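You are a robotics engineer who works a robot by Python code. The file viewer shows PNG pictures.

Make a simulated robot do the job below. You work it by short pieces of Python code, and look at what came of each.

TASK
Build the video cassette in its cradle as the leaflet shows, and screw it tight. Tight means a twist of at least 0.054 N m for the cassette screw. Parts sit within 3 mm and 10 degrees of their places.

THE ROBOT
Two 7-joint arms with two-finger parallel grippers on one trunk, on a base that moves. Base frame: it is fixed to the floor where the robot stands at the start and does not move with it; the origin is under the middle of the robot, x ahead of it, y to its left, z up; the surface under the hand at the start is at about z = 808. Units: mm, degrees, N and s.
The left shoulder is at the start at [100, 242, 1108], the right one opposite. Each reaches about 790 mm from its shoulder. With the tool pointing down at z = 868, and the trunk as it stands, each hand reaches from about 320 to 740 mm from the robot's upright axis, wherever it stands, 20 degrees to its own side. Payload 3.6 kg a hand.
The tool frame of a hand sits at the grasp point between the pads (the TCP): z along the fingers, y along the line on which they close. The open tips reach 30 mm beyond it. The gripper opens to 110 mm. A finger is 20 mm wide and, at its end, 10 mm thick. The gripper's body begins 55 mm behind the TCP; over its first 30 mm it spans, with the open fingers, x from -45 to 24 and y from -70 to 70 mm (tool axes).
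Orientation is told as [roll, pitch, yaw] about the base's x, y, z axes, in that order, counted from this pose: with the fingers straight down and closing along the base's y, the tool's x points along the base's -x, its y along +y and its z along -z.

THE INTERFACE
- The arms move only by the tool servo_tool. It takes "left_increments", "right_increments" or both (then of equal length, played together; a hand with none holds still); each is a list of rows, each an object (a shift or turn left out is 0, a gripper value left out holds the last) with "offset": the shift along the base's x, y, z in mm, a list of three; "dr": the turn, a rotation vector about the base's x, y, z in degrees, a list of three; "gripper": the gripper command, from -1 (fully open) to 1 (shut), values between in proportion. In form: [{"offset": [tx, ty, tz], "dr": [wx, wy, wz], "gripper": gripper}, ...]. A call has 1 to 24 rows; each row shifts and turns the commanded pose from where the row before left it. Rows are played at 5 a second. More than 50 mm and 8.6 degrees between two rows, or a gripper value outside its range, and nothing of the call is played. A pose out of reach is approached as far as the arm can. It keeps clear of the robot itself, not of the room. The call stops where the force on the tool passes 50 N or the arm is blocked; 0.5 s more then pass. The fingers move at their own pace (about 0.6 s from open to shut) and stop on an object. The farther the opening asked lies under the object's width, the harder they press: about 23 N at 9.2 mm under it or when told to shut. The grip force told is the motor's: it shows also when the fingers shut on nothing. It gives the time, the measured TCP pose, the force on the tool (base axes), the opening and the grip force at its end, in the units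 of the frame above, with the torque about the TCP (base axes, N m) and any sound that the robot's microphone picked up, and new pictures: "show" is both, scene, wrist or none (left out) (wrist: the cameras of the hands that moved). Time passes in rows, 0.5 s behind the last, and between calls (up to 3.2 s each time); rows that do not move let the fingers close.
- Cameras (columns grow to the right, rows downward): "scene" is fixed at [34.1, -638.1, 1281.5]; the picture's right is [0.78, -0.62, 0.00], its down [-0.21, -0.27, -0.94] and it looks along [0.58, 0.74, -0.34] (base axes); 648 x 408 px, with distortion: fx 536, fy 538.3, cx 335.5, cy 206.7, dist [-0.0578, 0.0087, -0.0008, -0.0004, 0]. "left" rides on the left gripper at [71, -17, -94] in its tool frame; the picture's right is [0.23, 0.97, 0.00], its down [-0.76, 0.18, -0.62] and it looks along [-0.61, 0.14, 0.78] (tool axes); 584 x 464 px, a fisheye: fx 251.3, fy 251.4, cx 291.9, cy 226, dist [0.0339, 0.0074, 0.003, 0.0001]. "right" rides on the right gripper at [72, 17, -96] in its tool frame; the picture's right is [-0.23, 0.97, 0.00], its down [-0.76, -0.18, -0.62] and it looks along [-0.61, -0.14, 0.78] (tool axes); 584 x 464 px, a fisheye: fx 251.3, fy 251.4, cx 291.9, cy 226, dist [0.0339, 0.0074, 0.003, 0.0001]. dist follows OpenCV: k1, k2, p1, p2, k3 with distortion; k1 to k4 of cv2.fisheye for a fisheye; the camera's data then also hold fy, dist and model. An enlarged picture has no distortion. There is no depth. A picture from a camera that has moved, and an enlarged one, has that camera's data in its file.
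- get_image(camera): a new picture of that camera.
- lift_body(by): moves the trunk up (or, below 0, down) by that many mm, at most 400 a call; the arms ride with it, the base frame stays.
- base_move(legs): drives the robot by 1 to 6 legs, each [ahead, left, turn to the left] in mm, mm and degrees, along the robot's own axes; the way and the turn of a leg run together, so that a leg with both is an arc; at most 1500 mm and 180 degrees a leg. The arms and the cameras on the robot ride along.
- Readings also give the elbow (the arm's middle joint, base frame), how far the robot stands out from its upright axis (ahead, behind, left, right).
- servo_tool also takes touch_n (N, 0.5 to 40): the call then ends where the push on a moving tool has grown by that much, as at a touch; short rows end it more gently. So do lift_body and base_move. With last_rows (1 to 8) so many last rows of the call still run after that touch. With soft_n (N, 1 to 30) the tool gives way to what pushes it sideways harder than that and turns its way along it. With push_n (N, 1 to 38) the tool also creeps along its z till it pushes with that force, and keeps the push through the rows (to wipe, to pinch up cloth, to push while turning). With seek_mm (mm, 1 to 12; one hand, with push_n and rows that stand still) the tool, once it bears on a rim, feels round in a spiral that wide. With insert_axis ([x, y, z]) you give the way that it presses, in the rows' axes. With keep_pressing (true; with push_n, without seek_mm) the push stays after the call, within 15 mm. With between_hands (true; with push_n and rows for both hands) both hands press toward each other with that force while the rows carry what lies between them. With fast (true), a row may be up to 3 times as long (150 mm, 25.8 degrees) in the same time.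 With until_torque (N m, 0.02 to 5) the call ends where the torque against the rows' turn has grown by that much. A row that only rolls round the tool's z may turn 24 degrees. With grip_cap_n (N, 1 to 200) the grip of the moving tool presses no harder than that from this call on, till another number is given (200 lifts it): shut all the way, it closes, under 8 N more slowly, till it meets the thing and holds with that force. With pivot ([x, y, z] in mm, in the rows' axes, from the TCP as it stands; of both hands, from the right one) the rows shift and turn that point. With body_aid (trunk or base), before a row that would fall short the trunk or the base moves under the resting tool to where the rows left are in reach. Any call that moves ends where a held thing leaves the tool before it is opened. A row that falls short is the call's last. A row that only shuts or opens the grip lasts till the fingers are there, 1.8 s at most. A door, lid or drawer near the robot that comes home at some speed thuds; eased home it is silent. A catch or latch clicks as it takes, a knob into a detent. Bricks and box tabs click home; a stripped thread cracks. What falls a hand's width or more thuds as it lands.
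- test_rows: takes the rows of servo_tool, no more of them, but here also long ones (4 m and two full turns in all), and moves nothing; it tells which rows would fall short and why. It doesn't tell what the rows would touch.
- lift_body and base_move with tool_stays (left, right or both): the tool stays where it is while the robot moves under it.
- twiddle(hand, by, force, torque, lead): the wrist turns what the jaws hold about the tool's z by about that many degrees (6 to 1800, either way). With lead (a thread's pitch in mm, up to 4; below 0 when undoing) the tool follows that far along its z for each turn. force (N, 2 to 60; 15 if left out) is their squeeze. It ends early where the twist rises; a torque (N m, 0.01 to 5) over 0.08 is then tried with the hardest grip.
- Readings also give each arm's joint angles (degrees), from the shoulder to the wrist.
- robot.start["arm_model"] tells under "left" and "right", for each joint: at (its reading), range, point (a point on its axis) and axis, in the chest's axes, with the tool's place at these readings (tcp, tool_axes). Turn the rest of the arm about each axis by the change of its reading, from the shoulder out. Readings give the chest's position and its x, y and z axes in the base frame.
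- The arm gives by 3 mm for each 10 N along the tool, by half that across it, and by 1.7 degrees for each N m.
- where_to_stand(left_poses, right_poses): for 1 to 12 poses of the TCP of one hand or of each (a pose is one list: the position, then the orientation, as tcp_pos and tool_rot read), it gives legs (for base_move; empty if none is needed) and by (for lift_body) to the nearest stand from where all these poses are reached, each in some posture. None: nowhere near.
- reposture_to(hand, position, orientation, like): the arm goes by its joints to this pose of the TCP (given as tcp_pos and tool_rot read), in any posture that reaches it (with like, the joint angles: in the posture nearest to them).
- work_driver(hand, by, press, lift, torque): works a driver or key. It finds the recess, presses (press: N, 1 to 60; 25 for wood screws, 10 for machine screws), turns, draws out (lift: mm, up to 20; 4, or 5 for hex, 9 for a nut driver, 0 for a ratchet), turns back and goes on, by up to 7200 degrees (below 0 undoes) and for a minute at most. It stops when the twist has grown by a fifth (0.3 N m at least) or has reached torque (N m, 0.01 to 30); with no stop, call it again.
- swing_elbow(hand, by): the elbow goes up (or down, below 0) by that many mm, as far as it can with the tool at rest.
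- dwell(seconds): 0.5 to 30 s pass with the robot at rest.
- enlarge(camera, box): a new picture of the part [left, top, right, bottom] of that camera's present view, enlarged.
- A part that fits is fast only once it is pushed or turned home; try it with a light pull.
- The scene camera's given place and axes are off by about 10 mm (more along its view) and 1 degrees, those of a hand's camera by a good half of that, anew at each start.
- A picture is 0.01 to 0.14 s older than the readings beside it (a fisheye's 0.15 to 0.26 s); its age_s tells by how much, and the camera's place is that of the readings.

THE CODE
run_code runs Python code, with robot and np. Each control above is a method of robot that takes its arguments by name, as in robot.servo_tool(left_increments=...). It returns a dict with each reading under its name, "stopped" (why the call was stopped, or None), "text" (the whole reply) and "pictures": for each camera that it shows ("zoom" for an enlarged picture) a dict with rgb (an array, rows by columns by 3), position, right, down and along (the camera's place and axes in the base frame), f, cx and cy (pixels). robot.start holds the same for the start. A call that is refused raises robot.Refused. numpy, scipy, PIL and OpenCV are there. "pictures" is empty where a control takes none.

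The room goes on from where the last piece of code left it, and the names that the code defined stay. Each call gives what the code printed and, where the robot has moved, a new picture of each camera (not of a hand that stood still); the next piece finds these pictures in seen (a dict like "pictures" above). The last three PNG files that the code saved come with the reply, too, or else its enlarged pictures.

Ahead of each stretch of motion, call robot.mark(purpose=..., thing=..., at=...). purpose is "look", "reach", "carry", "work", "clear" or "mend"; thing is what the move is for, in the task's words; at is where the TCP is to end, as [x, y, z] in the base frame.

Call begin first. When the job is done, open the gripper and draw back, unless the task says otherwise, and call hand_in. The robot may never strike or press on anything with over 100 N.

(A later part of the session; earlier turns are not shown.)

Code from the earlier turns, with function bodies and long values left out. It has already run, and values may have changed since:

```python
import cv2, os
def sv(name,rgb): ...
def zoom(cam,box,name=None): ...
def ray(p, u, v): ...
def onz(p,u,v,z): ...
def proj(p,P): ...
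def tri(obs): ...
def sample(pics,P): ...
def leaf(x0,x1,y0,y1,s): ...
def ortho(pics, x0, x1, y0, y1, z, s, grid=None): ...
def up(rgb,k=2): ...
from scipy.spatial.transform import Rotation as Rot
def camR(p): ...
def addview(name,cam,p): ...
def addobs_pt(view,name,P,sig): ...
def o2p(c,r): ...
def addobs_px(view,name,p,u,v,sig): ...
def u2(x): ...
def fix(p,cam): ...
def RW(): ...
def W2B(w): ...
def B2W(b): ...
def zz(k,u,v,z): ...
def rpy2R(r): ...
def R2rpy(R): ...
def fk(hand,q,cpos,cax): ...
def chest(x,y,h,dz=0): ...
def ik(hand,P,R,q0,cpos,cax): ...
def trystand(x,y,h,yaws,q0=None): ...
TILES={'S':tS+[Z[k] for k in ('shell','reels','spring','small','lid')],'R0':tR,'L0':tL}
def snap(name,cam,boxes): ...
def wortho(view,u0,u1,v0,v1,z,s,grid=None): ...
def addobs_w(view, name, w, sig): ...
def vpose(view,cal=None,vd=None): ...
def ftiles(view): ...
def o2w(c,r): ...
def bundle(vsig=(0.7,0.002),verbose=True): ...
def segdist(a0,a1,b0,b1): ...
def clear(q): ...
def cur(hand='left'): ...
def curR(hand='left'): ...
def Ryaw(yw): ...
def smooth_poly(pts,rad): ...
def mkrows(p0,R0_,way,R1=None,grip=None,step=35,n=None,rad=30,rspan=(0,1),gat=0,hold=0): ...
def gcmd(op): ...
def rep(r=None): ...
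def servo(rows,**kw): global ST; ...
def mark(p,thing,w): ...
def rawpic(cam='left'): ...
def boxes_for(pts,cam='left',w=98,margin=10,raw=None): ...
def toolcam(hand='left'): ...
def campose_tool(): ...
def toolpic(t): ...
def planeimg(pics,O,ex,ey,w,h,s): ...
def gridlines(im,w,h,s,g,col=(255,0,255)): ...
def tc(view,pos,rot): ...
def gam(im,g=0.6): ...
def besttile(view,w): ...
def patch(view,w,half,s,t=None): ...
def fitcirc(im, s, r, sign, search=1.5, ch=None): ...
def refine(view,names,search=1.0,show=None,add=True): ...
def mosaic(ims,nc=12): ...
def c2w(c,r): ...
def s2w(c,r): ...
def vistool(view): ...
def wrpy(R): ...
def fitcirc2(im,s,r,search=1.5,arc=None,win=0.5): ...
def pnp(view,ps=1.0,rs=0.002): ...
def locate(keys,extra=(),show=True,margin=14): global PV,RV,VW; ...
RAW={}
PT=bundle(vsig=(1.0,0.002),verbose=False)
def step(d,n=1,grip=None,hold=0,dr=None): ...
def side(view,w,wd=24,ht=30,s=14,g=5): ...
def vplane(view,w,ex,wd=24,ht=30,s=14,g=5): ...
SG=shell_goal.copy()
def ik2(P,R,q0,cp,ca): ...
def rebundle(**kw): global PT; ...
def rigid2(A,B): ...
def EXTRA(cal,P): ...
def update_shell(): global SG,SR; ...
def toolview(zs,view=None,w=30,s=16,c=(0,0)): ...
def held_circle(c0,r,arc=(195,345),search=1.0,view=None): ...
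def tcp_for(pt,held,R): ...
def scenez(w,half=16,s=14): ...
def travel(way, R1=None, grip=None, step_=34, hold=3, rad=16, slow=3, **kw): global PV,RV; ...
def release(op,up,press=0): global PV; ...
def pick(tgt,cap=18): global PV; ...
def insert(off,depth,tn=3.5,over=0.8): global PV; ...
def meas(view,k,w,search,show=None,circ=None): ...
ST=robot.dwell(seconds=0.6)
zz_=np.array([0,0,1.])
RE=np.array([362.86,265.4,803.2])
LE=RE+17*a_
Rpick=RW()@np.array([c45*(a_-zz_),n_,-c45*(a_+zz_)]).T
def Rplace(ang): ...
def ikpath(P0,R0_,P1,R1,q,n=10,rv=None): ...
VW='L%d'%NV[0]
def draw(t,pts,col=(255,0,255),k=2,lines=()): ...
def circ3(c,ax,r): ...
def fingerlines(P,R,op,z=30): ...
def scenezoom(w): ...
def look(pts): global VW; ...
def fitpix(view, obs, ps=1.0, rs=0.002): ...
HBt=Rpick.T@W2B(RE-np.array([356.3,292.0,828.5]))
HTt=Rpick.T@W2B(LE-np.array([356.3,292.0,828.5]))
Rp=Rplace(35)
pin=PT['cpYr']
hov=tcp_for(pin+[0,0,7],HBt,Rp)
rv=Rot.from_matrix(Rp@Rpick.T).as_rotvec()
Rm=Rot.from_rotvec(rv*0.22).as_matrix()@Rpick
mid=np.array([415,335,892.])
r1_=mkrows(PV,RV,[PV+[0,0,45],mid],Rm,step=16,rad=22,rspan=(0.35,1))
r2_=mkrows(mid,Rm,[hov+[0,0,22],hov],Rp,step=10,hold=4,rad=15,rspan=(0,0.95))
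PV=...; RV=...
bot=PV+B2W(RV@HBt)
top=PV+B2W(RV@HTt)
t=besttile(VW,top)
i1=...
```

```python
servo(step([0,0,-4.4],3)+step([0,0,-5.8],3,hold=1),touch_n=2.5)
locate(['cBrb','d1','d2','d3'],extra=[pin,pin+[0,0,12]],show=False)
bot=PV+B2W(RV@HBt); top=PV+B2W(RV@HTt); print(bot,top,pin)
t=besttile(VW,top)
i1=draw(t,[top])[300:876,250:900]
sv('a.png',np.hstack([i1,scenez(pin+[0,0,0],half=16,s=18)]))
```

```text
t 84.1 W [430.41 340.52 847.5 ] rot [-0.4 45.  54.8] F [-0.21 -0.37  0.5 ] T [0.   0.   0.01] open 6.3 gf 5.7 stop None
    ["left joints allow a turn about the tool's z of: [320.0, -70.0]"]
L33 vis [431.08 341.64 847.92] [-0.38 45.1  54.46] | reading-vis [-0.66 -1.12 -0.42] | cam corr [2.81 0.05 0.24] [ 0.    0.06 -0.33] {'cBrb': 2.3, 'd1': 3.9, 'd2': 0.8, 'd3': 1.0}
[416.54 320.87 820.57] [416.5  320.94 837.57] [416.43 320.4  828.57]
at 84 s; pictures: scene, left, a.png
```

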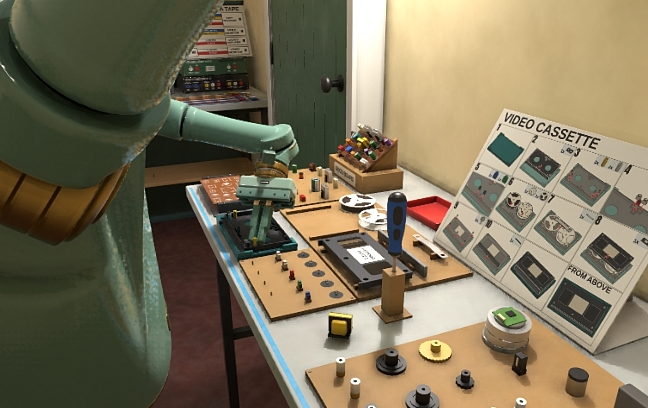

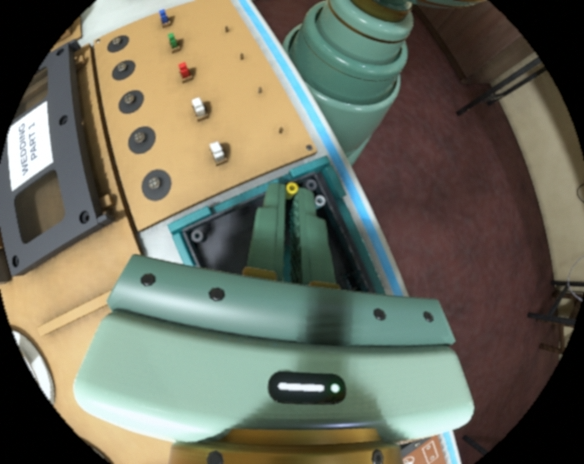

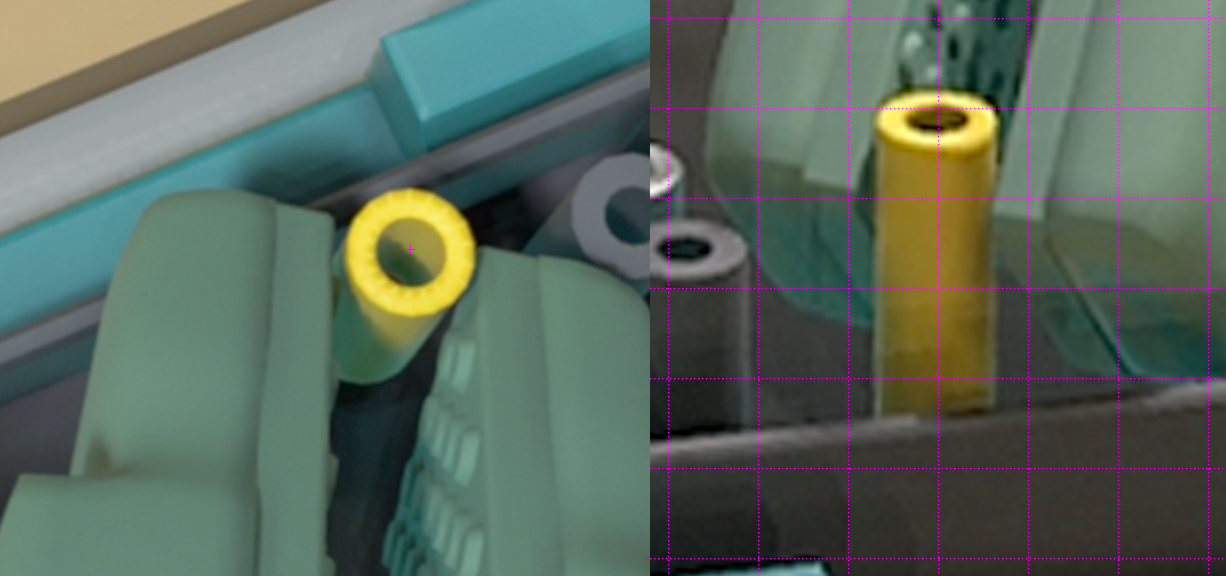

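```python
BV={'wa':271.9,'wb':231.9,'red':191.9,'green':151.9,'blue':111.9}
snap(VW,'left',boxes_for([[447.6,v,821] for v in BV.values()]+[PT['d4'],PT['d5']],raw=RAW[VW],margin=18))
for k in ('d4','d5'):
    m=meas(VW,k,PT[k],0.8)
    if m is not None: addobs_w(VW,k,m,0.0006)
rebundle(verbose=False); update_shell(); print(campose_tool()[0],[PT[k] for k in ('d1','d3','d5')])
def wpatch(view,w,half=10,s=12,g=5): return gridlines(gam(patch(view,np.array(w,float),half,s),0.8),2*half,2*half,s,g)
rows_=[]
for v in (VW,'L1','R0'):
    for z in (825,821):
        rows_.append(np.hstack([wpatch(v,[447.6,vv,z]) for vv in BV.values()]))
sv('a.png',np.vstack(rows_[:2]+rows_[2:3]+rows_[4:5]))
```

```text
shell [440.65 407.32 812.32] 0.26332869775753603
[  82.86  -18.45 -105.76] [array([497.31, 272.65, 808.31]), array([497.71, 192.61, 808.33]), array([498.03, 112.68, 808.33])]
at 84 s; pictures: a.png
```

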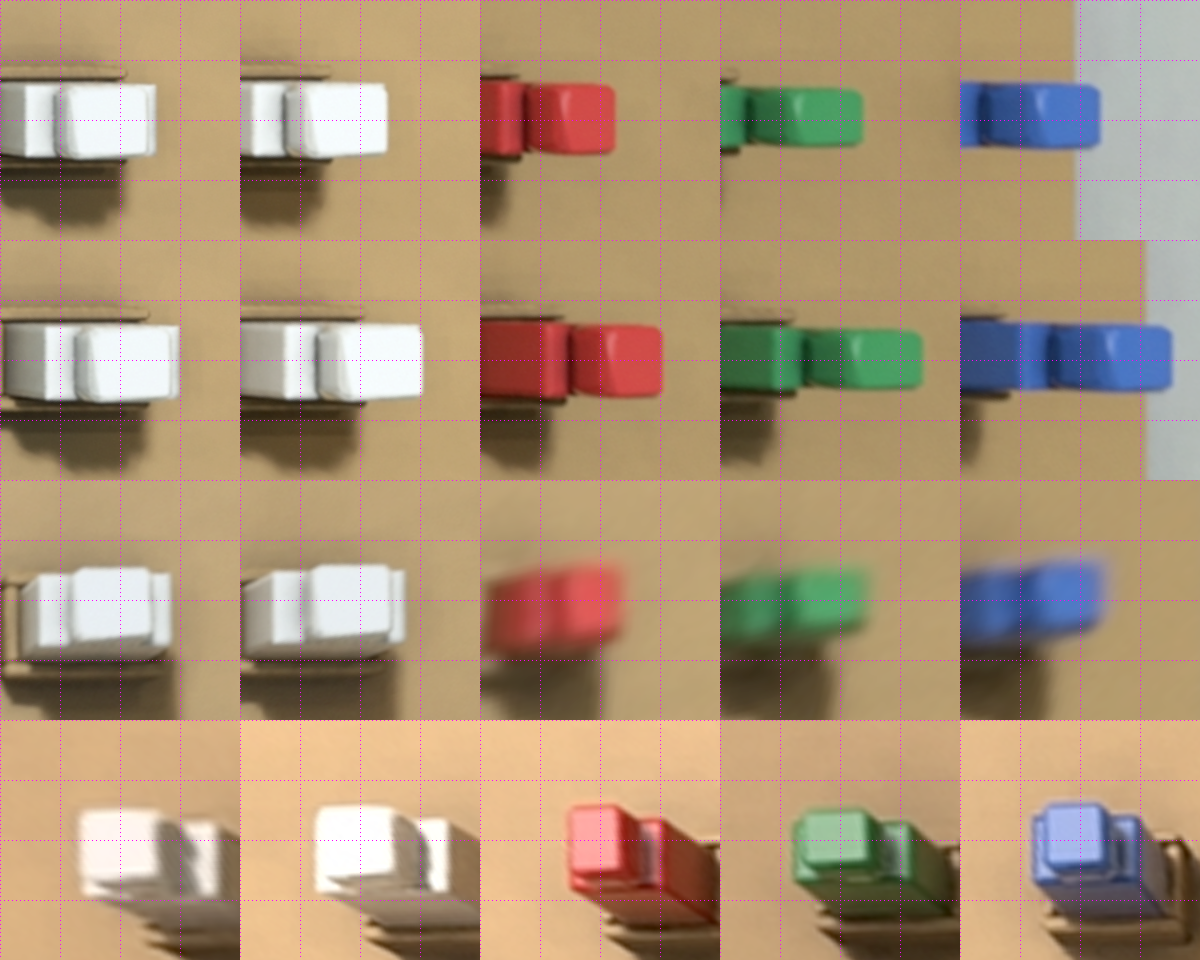

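```python
PV,RV=vistool(VW)
BP={k:PT[d]-[50,0,0]+[0,0,17] for k,d in zip(BV,('d1','d2','d3','d4','d5'))}
back=-B2W(RV[:,2])
mark('clear','second yellow roller',PV+back*20+[0,0,10])
servo([{'gripper':gcmd(10.0)}]+step([0,0,0],1)+step(back*6+[0,0,3],1)+step(back*12+[0,0,8],1)); PV=PV+back*18+[0,0,11]
sv('a.png',scenez(pin+[0,0,0],half=22,s=14))
```

```text
t 85.3 W [436.98 352.   872.1 ] rot [ 0.3 45.2 55.3] F [-0.32  0.43  0.2 ] T [0.02 0.03 0.01] open 10.1 gf 0.1 stop None
    ["left joints allow a turn about the tool's z of: [320.0, -70.0]"]
at 85 s; pictures: scene, left, a.png
```

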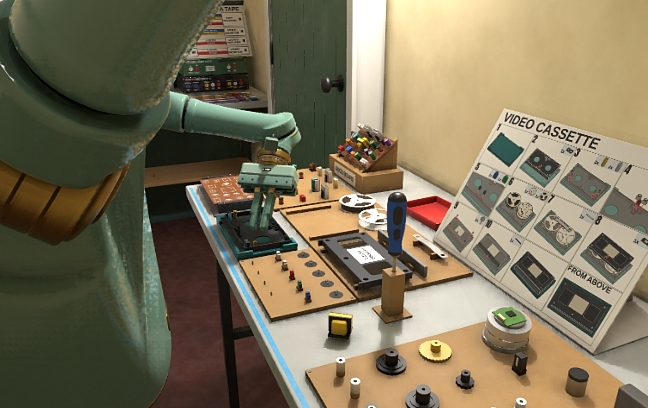

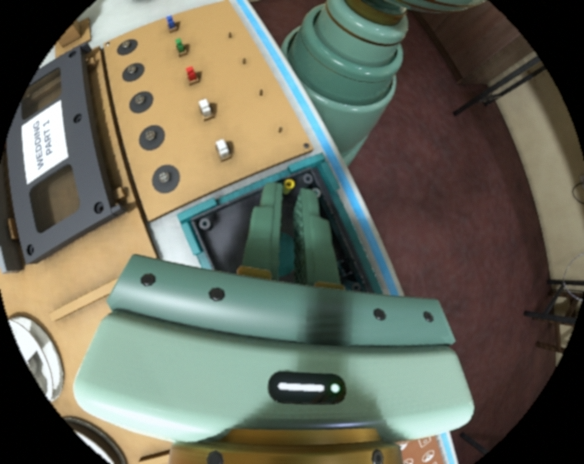

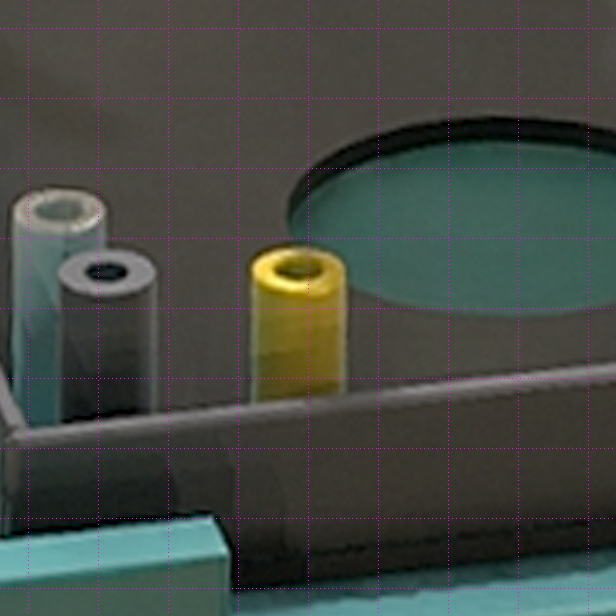

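```python
Rg=Ryaw(-89.75)
hov=np.array([BP['red'][0],BP['red'][1]-3,859.0])
mark('reach','red block',hov-[0,0,10])
rows=mkrows(PV,RV,[PV+[0,-25,18],hov+[0,10,25],hov+[0,0,8]],Rg,grip=gcmd(14),n=24)
print(max(np.linalg.norm(r_['dr']) for r_ in rows),robot.test_rows(left_increments=rows)['text'])
servo(rows); servo(step([0,0,-5],1)+step([0,0,-3],2,hold=2)); PV=hov; RV=Rg
locate(['d1','d2','d3','d4','cBrf','cBrb'],extra=[BP['red'],BP['red']-[0,0,14],BP['wb'],BP['wa']])
sv('a.png',np.vstack([np.hstack([wpatch(VW,BP[k]-[0,0,dz],12,14) for dz in (0,4,12)]) for k in ('red','wb','wa')]))
```

```text
8.189600773749216 every row is in reach
t 90.3 W [445.96 189.13 867.5 ] rot [  0.1  -0.2 -89.2] F [ 0.19  0.05 -0.5 ] T [-0.01  0.04 -0.01] open 14.2 gf 0.0 stop None
    ["left joints allow a turn about the tool's z of: [210.0, -150.0]"]
t 91.5 W [445.49 189.73 858.5 ] rot [  0.1  -0.2 -89.1] F [-0.63 -0.37  0.9 ] T [-0.   -0.02 -0.01] open 14.2 gf 0.1 stop None
    ["left joints allow a turn about the tool's z of: [210.0, -150.0]"]
L34 vis [445.9  190.45 858.53] [  0.14  -0.09 -89.11] | reading-vis [-0.41 -0.72 -0.03] | cam corr [-0.94 -1.1  -0.22] [-0.02  0.04 -0.02] {'d1': 0.1, 'd2': 0.1, 'd3': 0.4, 'd4': 0.3}
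at 92 s; pictures: scene, left, m.png, a.png
```

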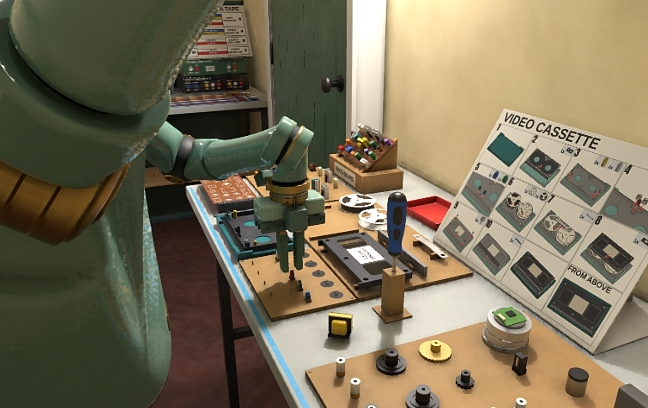

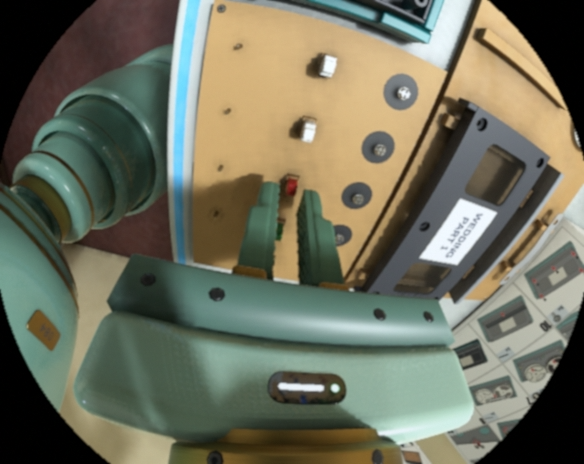

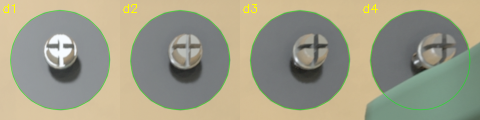

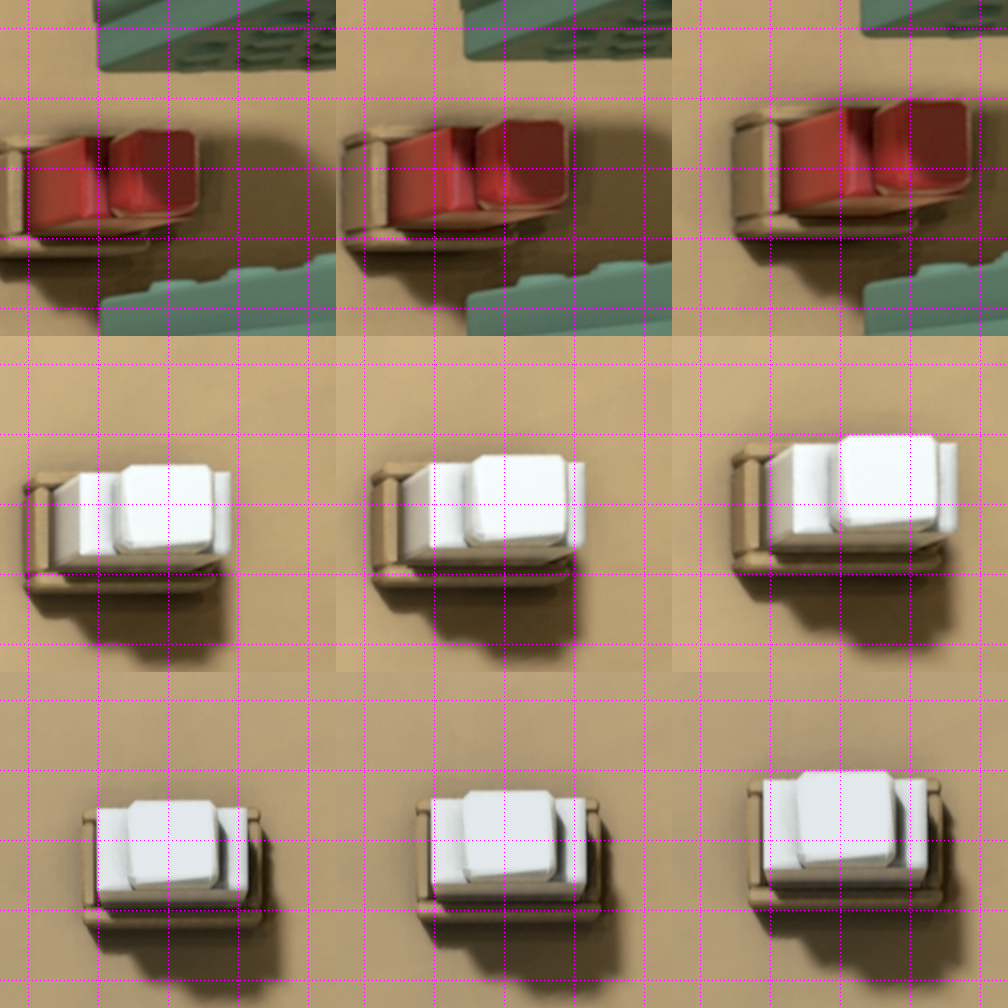

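```python
def drv(R1): return np.degrees(Rot.from_matrix(R1@RV.T).as_rotvec())
def pick(tgt,op,R1=None,cap=12):
    global PV,RV
    d=np.array(tgt)-PV; print('pick move',d); assert np.abs(d[:2]).max()<4
    servo(step([d[0],d[1],d[2]*0.35],1,dr=None if R1 is None else drv(R1))+step([0,0,d[2]*0.45],1)+step([0,0,d[2]*0.2],1,hold=1)+[{'gripper':gcmd(op)}]+step([0,0,0],1),grip_cap_n=cap); PV=np.array(tgt,float)
    if R1 is not None: RV=R1
BP['red']=BP['red']+[-0.1,0,0]; BP['wa']=BP['wa']+[0,-0.3,0]; BP['wb']=BP['wb']+[-0.05,-0.2,0]
pick(BP['red']+[0,-3,24],1.5,Rg)
locate(['d1','d2','d3'],extra=[BP['red']-[0,0,8]],show=False)
top=RV.T@W2B(BP['red']-PV); print('top in tool',top)
sv('a.png',toolview([top[2]+4,top[2]+17],w=28,s=18))
```

```text
pick move [ 1.7  -0.83 -9.2 ]
t 93.5 W [447.79 188.89 849.8 ] rot [ -0.6   0.  -90.2] F [-1.05  0.45  0.  ] T [-0.01  0.09  0.02] open 5.8 gf 11.9 stop None
    ["left joints allow a turn about the tool's z of: [210.0, -150.0]"]
L35 vis [448.71 189.05 849.66] [ -0.51   0.08 -90.07] | reading-vis [-0.93 -0.16  0.14] | cam corr [0.54 0.4  0.01] [ 0.03 -0.03 -0.05] {'d1': 0.3, 'd2': 0.4, 'd3': 0.4}
top in tool [ 3.52 -0.9  24.34]
at 94 s; pictures: scene, left, a.png
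```

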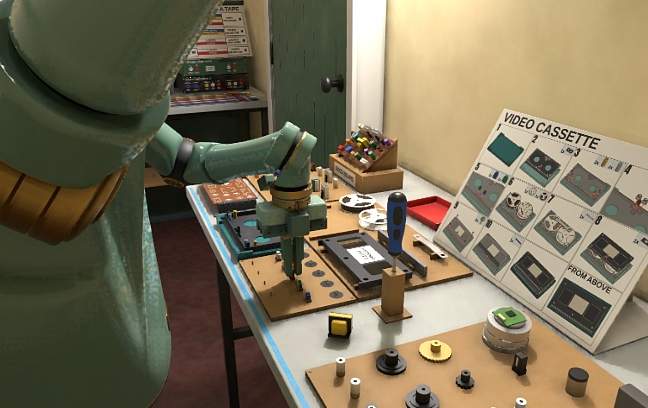

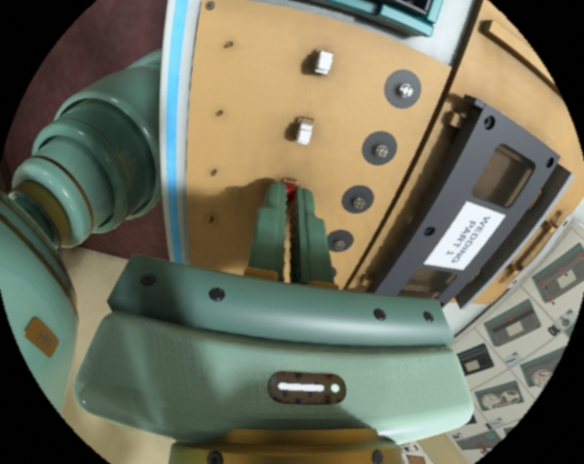

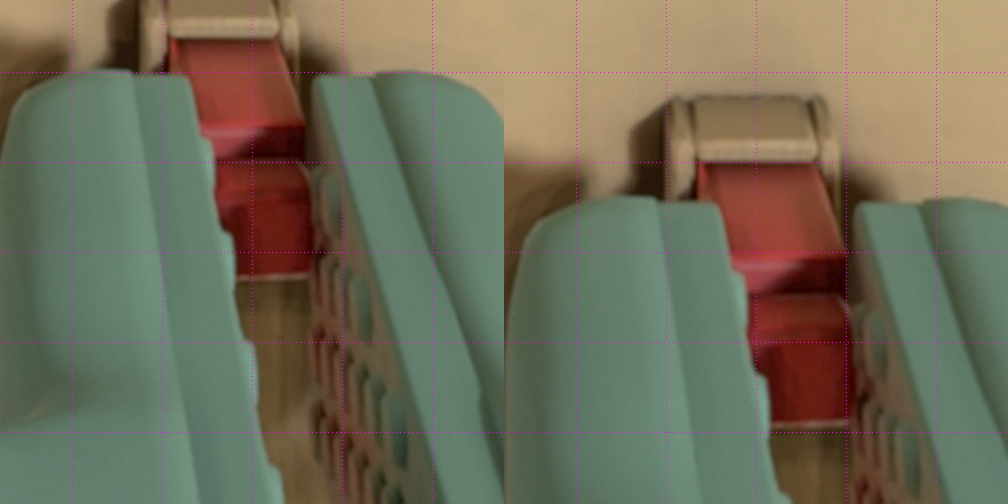

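```python
def travel(way,R1=None,grip=None,step_=34,hold=3,rad=16,pre=None,**kw):
    global PV,RV
    way=[np.array(w,float) for w in way]; R1=RV if R1 is None else R1; rows0=[]; P0=PV.copy()
    if pre is not None:
        for d in pre: rows0+=step(d,1); P0=P0+np.array(d)
    last=way[-1]-way[-2] if len(way)>1 else way[-1]-P0; L=np.linalg.norm(last); tail=last/L*min(4.0,L*0.4)
    k=hold+2+len(rows0)
    rows=rows0+mkrows(P0,RV,way[:-1]+[way[-1]-tail],R1,grip=grip,step=step_,rad=rad,hold=k,**kw)[:-k]
    rows+=step(tail*0.65,1)+step(tail*0.35,1,hold=hold)
    assert max(np.linalg.norm(r_['offset']) for r_ in rows)<50
    tr=robot.test_rows(left_increments=rows)['text']
    assert 'every row' in tr,tr
    servo(rows); assert ST['stopped'] is None; PV=way[-1].copy(); RV=R1; print('   aim',PV)
HB=np.array([top[0],0.1,top[2]+17]); sock=PT['csred']; hov=tcp_for(sock+[0,0,3],HB,Rg)
mark('carry','red block',hov-[0,0,8])
travel([PV+[0,0,38],hov+[0,0,22],hov],Rg,rad=12,pre=[[-0.6,0,1.5],[-0.2,0,3],[0,0,5]])
locate(['cBlb','cBlf','cBmf','cBrf','cBrb','cHr'],extra=[sock])
def rect(c,du,dv,R=None):
    R=np.eye(3) if R is None else R
    return [np.array(c)+R@np.array(p) for p in ([du/2,dv/2,0],[du/2,-dv/2,0],[-du/2,-dv/2,0],[-du/2,dv/2,0],[du/2,dv/2,0])]
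def w2t(w): return (W2B(np.array(w)-PV))@RV
def tooldraw(z,polys,c=(0,0),w=26,s=22):
    ts=[toolpic(t) for t in TILES[VW]]; im=gam(planeimg(ts,[c[0],c[1],z],[0,1,0],[-1,0,0],w,w,s),0.6).copy(); o=campose_tool()[0]
    for P,col in polys:
        P=np.array(P,float); X=o+(P-o)*((z-o[2])/(P[:,2]-o[2]))[:,None]; uv=np.stack([(X[:,1]-c[1]+w/2)*s,(-(X[:,0]-c[0])+w/2)*s],1)
        cv2.polylines(im,[np.round(uv*16).astype(np.int32)],False,col,1,cv2.LINE_AA,4)
    return im
def blockview(sock,sdim,L,T,scene=True):
    so=w2t(sock); print('socket in tool',so,'block bottom',HB,'offset W',sock-(PV+B2W(RV@HB)))
    ims=[tooldraw(HB[2],[(rect(HB,L,T),(255,255,0))],c=HB[:2]),tooldraw(so[2],[(w2t(rect(sock,sdim[1]+2.4,sdim[0]+2.4,SR)),(0,255,255)),(w2t(rect(sock,sdim[1],sdim[0],SR)),(0,255,255))],c=HB[:2])]
    if scene: ims.append(scenez(sock+[0,0,3],half=13,s=22))
    sv('a.png',np.hstack(ims))
blockview(sock,(8.6,6.6),8,6)
```

```text
t 97.2 W [469.13 404.63 863.2 ] rot [  0.4   0.1 -89.7] F [ 0.24 -0.14 -1.3 ] T [-0.01 -0.   -0.01] open 5.8 gf 12.0 stop None
    ["left joints allow a turn about the tool's z of: [170.0, -190.0]"]
   aim [469.47 403.93 863.66]
L36 vis [469.8 404.7 863.5] [  0.38   0.18 -89.48] | reading-vis [-0.67 -0.07 -0.3 ] | cam corr [-0.32  0.92  0.59] [-0.06  0.05  0.2 ] {'cBlb': 0.5, 'cBlf': 0.2, 'cBmf': 0.2, 'cBrf': 0.4}
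socket in tool [ 2.61 -0.52 44.18] block bottom [ 3.52  0.1  41.34] offset W [-0.59 -0.9  -2.85]
at 97 s; pictures: scene, left, m.png, a.png
```

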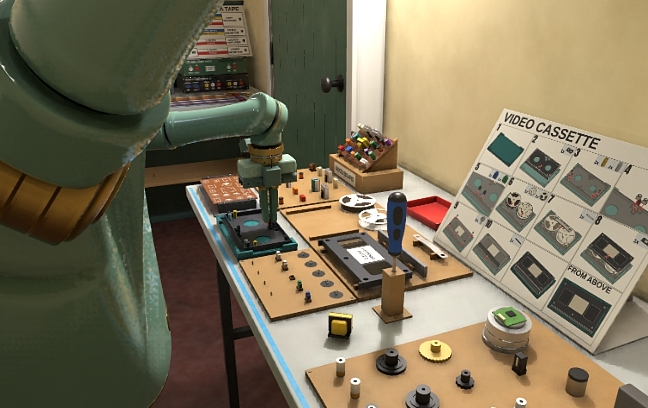

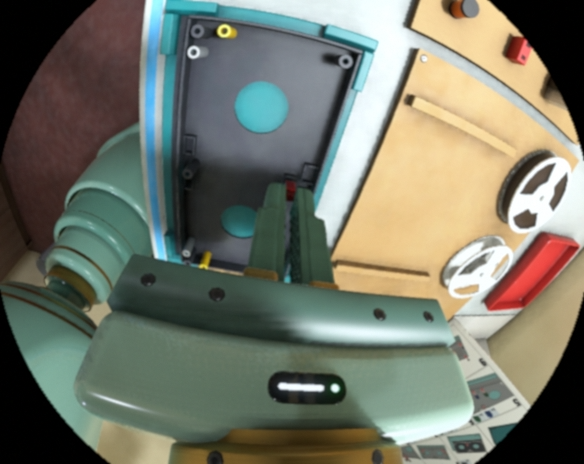

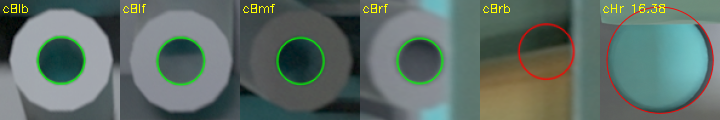

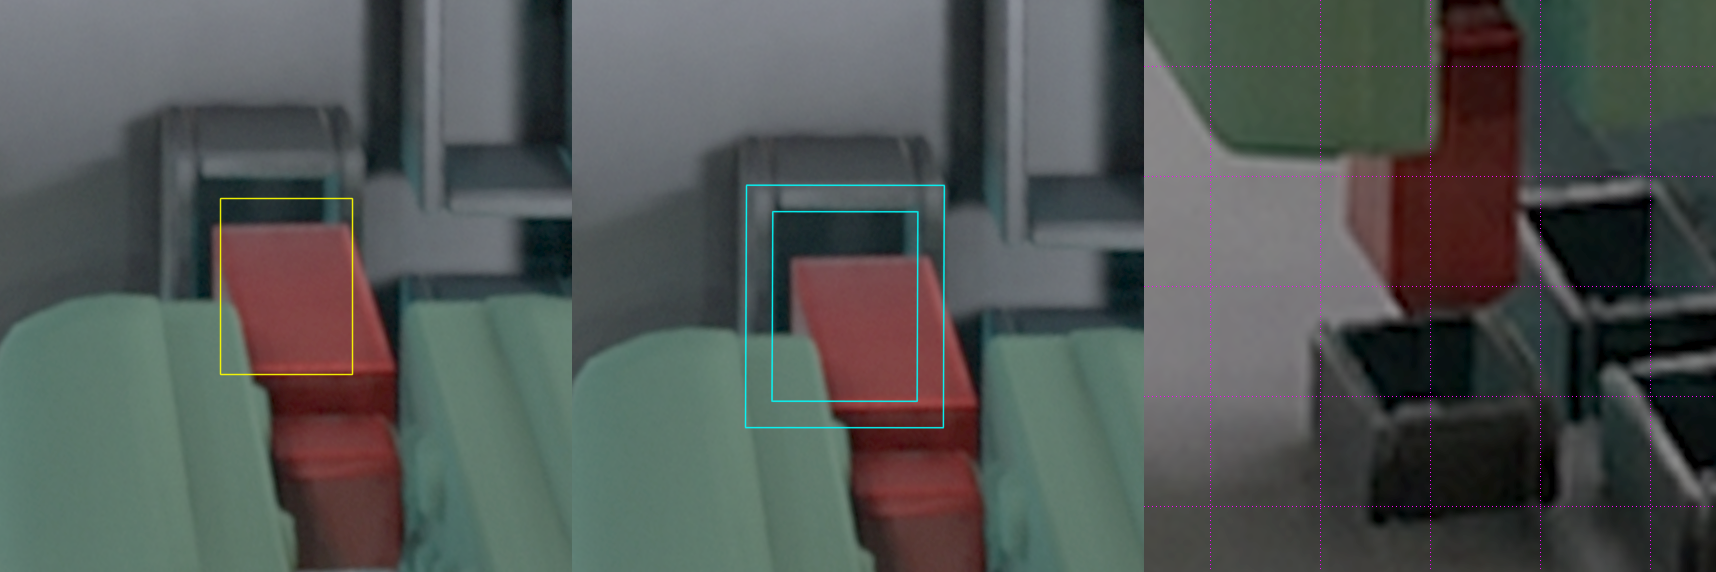

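```python
def insert(off,depth,tn=3.5,over=0.8,first=4):
    global PV
    rows=step([off[0],off[1],0],1,hold=1)+step([0,0,-first],2)+step([0,0,-(depth+over-first)],max(1,int(np.ceil((depth+over-first)/3.0))),hold=1)
    servo(rows,touch_n=tn); PV=PV+[off[0],off[1],-depth-over]
depth=(PV+B2W(RV@HB))[2]-(SG[2]+2)
insert([-0.35,-0.55],depth,over=1.0)
locate(['cBlb','cBlf','cBmf'],extra=[sock],show=False)
print('bottom',PV+B2W(RV@HB),'floor',SG[2]+2); blockview(sock,(8.6,6.6),8,6)
```

```text
t 99.0 W [468.39 403.92 856.8 ] rot [  0.4   0.1 -89.7] F [-0.05 -0.22  1.1 ] T [ 0.04 -0.02  0.03] open 5.8 gf 11.5 stop None
    ["left joints allow a turn about the tool's z of: [160.0, -190.0]"]
L37 vis [469.91 404.14 855.56] [  0.47   0.13 -89.68] | reading-vis [-1.53 -0.22  1.24] | cam corr [ 0.28 -0.02  0.27] [-0.04  0.01 -0.06] {'cBlb': 0.1, 'cBlf': 0.4, 'cBmf': 0.3}
bottom [470.33 407.75 814.23] floor 814.3180554809572
socket in tool [ 3.23 -0.64 36.24] block bottom [ 3.52  0.1  41.34] offset W [-0.78 -0.3   5.09]
at 99 s; pictures: scene, left, a.png
```

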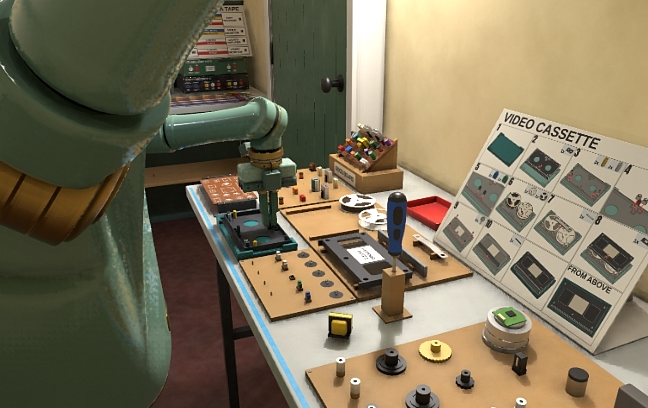

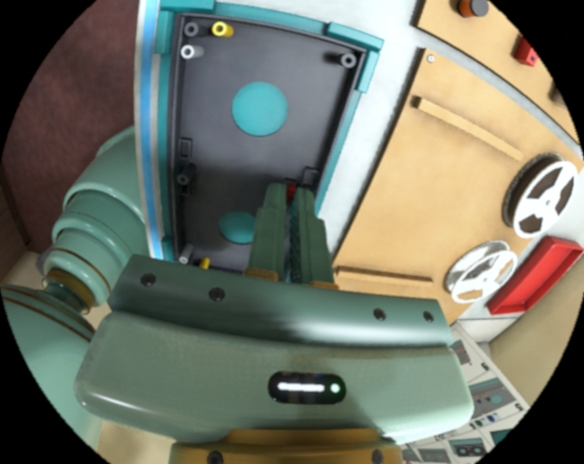

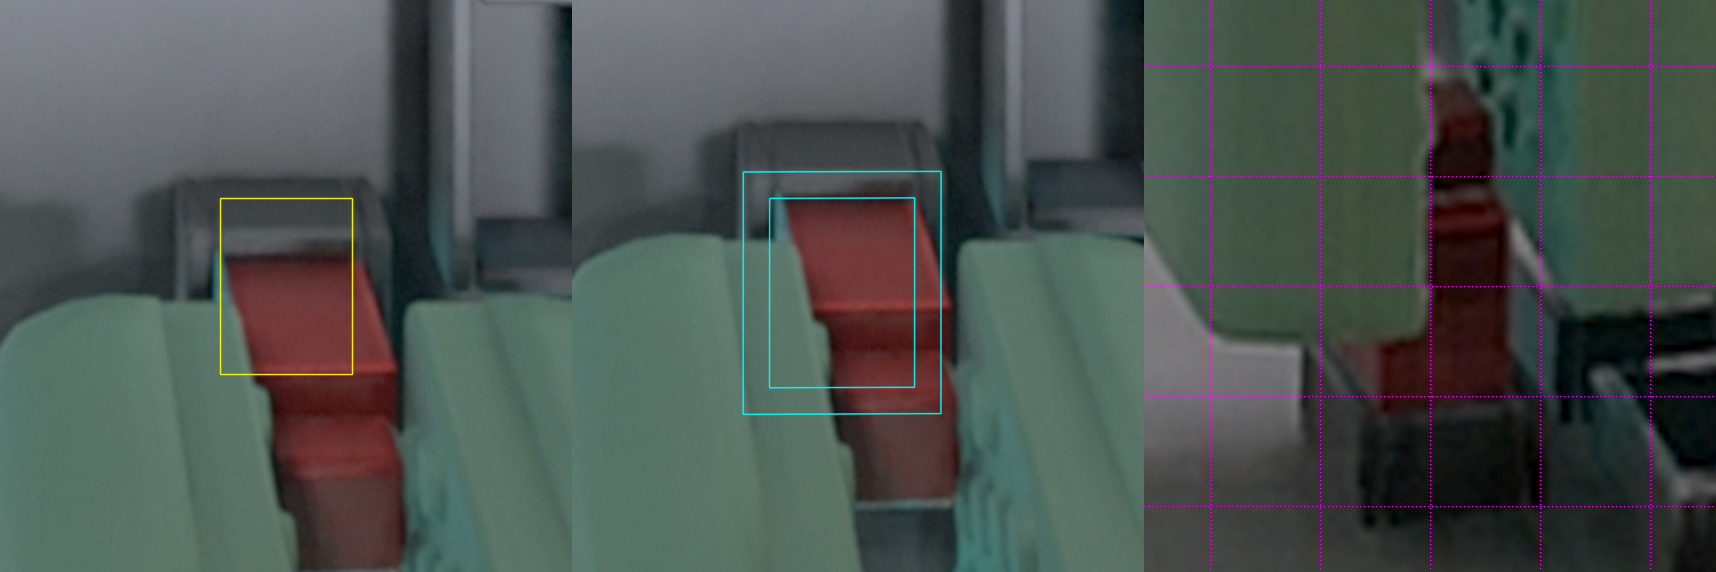

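```python
mark('clear','red block',PV+[0,0,16])
release(11,16,press=0.6)
def fetch_block(k,dv,name):
    global HB
    hov=np.array([BP[k][0]-0.3,BP[k][1]+dv,859.0])
    mark('reach',name,hov-[0,0,10])
    travel([PV+[0,-8,8],hov+[0,10,20],hov],Rg,grip=gcmd(14))
    ds={'wa':['d1','d2','cBrb','cBrf'],'wb':['d1','d2','d3','cBrb','cBrf'],'green':['d1','d2','d3','d4','d5'],'blue':['d2','d3','d4','d5']}[k]
    locate(ds,extra=[BP[k]],show=False); i0=wpatch(VW,BP[k]-[0,0,4],14,18)
    pick(BP[k]+[0,dv,24],1.2)
    locate(ds,extra=[BP[k]-[0,0,8]],show=False)
    top=RV.T@W2B(BP[k]-PV); print('top in tool',top); HB=np.array([top[0],0,top[2]+17])
    sv('a.png',np.hstack([i0,toolview([top[2]+4],w=28,s=18)])); return top
top=fetch_block('wa',5.8,'white block')
```

```text
t 100.4 W [466.55 403.43 871.5 ] rot [  0.4   0.1 -89.7] F [-0.29 -0.08  0.4 ] T [-0.01  0.02  0.04] open 10.7 gf 0.1 stop None
    ["left joints allow a turn about the tool's z of: [170.0, -190.0]"]
t 102.7 W [445.45 277.78 858.1 ] rot [ -0.2  -0.1 -89.7] F [0. 0. 0.] T [ 0.03 -0.   -0.04] open 13.4 gf 0.1 stop None
    ["left joints allow a turn about the tool's z of: [190.0, -160.0]"]
   aim [447.01 278.15 859.  ]
L38 vis [446.24 278.28 858.71] [ -0.33  -0.15 -89.83] | reading-vis [-0.79 -0.5  -0.61] | cam corr [ 1.62  0.82 -0.89] [-0.03  0.18 -0.26] {'d1': 3.1, 'd2': 1.1, 'cBrb': 3.1, 'cBrf': 1.1}
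pick move [ 1.07 -0.13 -9.4 ]
t 105.0 W [447.08 279.45 849.7 ] rot [ -0.3  -0.2 -89.7] F [0.41 0.42 0.4 ] T [-0.02 -0.03 -0.01] open 5.4 gf 12.1 stop None
    ["left joints allow a turn about the tool's z of: [190.0, -160.0]"]
L39 vis [447.92 278.99 849.02] [ -0.48  -0.27 -89.88] | reading-vis [-0.85  0.47  0.68] | cam corr [ 1.79  0.02 -0.29] [-0.05  0.17 -0.21] {'d1': 2.3, 'd2': 1.0, 'cBrb': 2.8, 'cBrf': 1.1}
top in tool [-6.52 -0.43 23.75]
at 105 s; pictures: scene, left, a.png
```

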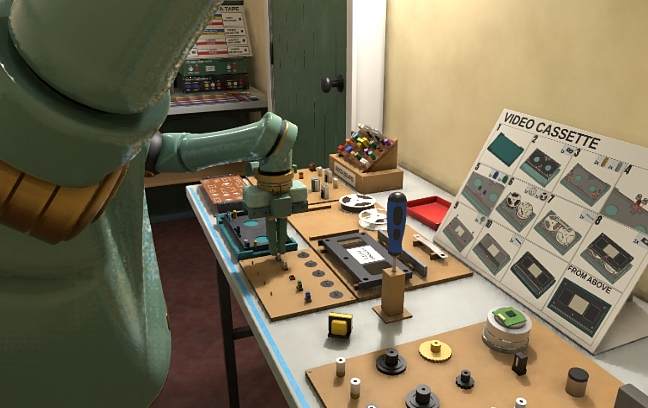

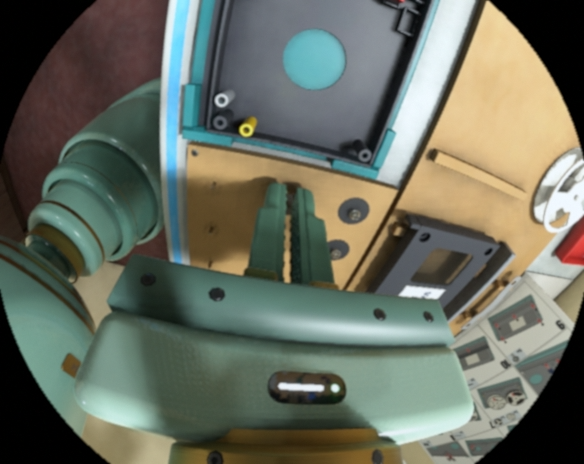

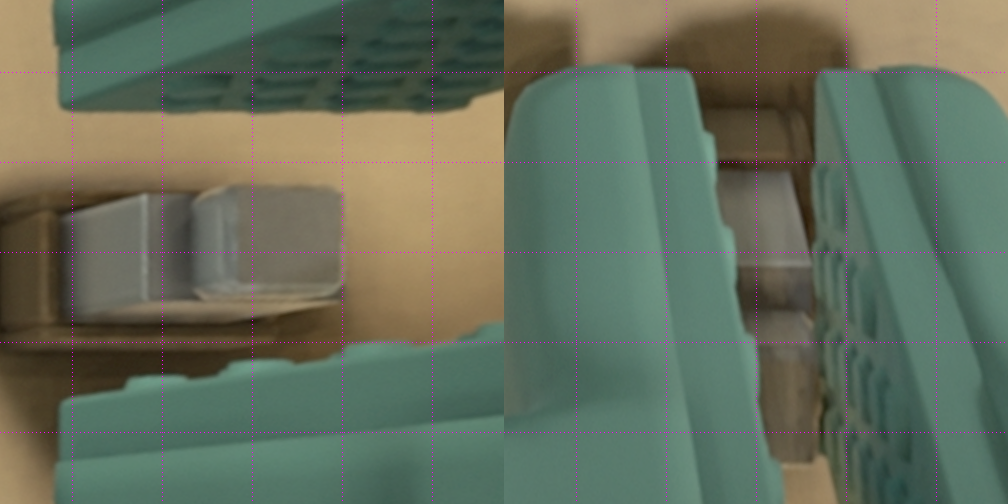

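```python
def carry_block(sk,name,dims,feats=('cBlb','cBlf','cBmf','cBrf','cBrb'),dy=0):
    global sock
    sock=PT[sk]; hov=tcp_for(sock+[0,0,3],HB,Rg)
    mark('carry',name,hov-[0,0,8])
    travel([PV+[0,0,38],hov+[0,0,22],hov],Rg,rad=12,pre=[[dy*0.7,0,1.5],[dy*0.3,0,3],[0,0,5]])
    locate(list(feats),extra=[sock],show=False); blockview(sock,*dims)
HB[0]=-6.3
carry_block('cswl','white block',((11.6,6.6),11,6),dy=-0.4)
```

```text
t 108.3 W [478.82 421.49 863.  ] rot [  0.2   0.  -89.8] F [ 0.2  -0.36  0.1 ] T [-0.01  0.01 -0.02] open 5.4 gf 11.6 stop None
    ["left joints allow a turn about the tool's z of: [160.0, -190.0]"]
   aim [480.83 423.3  863.07]
L40 vis [479.38 422.89 863.42] [  0.37   0.02 -89.72] | reading-vis [-0.56 -1.4  -0.42] | cam corr [ 0.21 -0.12  0.62] [-0.08  0.04  0.04] {'cBlb': 0.4, 'cBlf': 0.5, 'cBmf': 0.6}
socket in tool [-5.91  1.17 44.11] block bottom [-6.3   0.   40.75] offset W [ 1.19  0.39 -3.35]
at 108 s; pictures: scene, left, a.png
```

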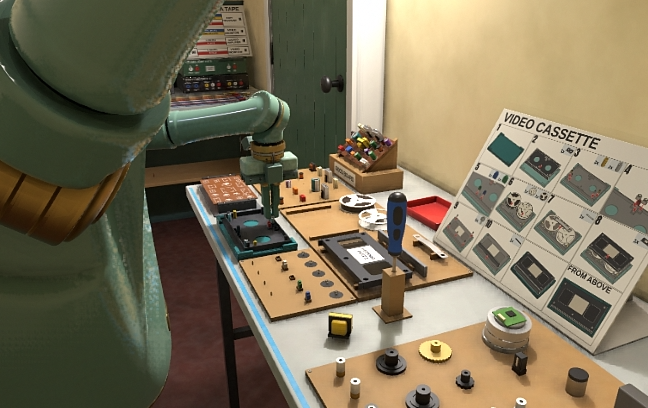

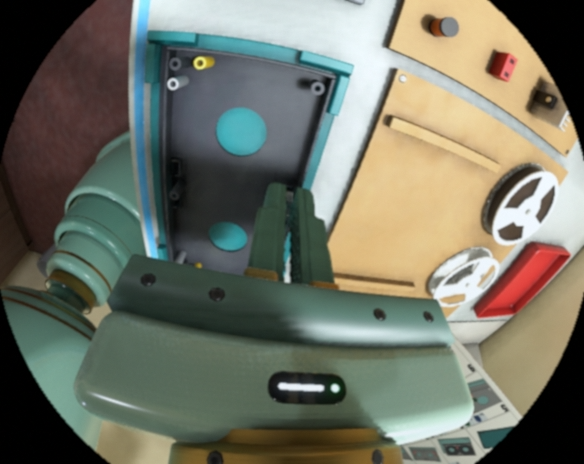

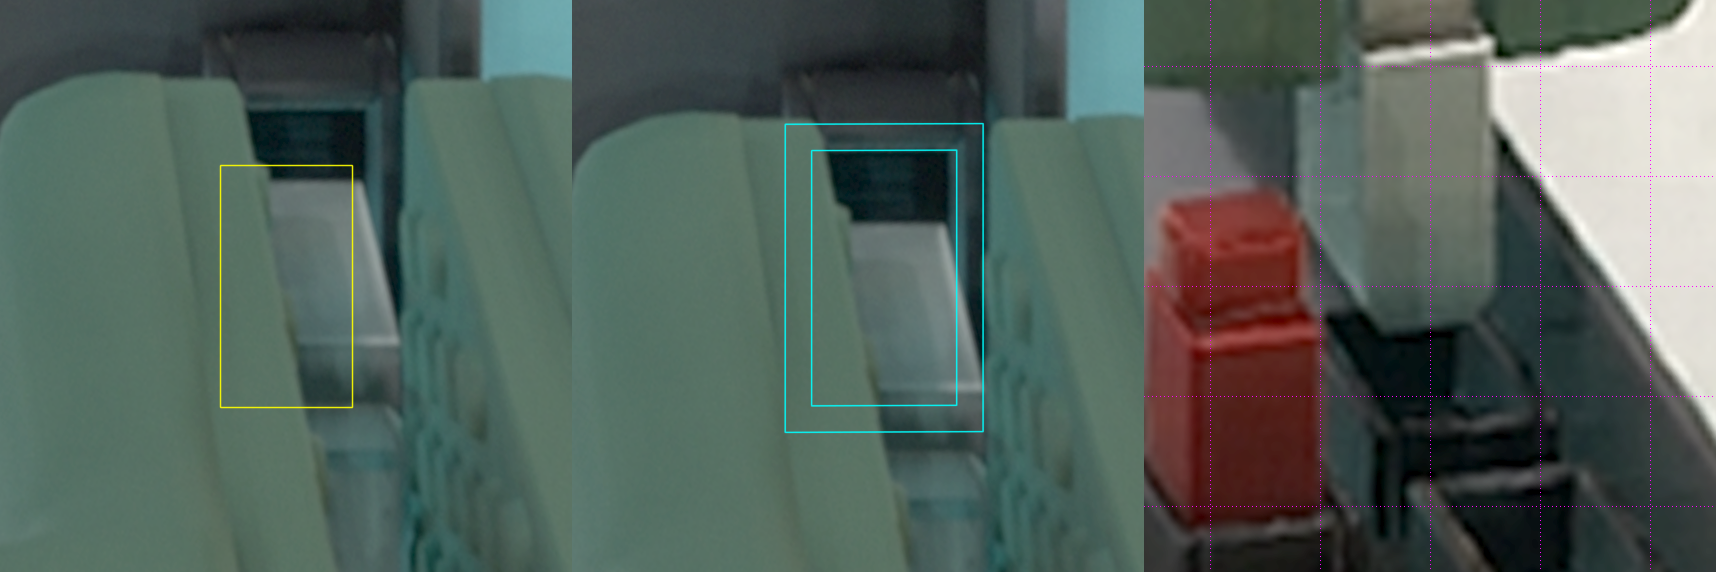

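```python
def seat_block(off,dims,feats=('cBlb','cBlf','cBmf','cBrf','cBrb')):
    depth=(PV+B2W(RV@HB))[2]-(SG[2]+2)
    insert(off,depth,over=1.0)
    locate(list(feats),extra=[sock],show=False)
    b=PV+B2W(RV@HB); print('bottom',b,'floor',SG[2]+2); blockview(sock,*dims); return b[2]-(SG[2]+2)
gap=seat_block([1.0,0.4],((11.6,6.6),11,6))
```

```text
t 110.0 W [479.79 422.89 854.6 ] rot [  0.2   0.  -89.7] F [-0.11  0.8   1.3 ] T [0.01 0.04 0.  ] open 5.4 gf 11.8 stop None
    ["left joints allow a turn about the tool's z of: [160.0, -200.0]"]
L41 vis [480.79 423.34 854.88] [  0.33  -0.12 -89.76] | reading-vis [-0.99 -0.45 -0.28] | cam corr [ 0.49 -0.59  0.42] [-0.05  0.   -0.07] {'cBlb': 0.1, 'cBlf': 0.3, 'cBmf': 0.4}
bottom [481.05 416.96 814.14] floor 814.3180554809572
socket in tool [-6.27 -0.16 35.57] block bottom [-6.3   0.   40.75] offset W [-0.19  0.04  5.18]
at 110 s; pictures: scene, left, a.png
```

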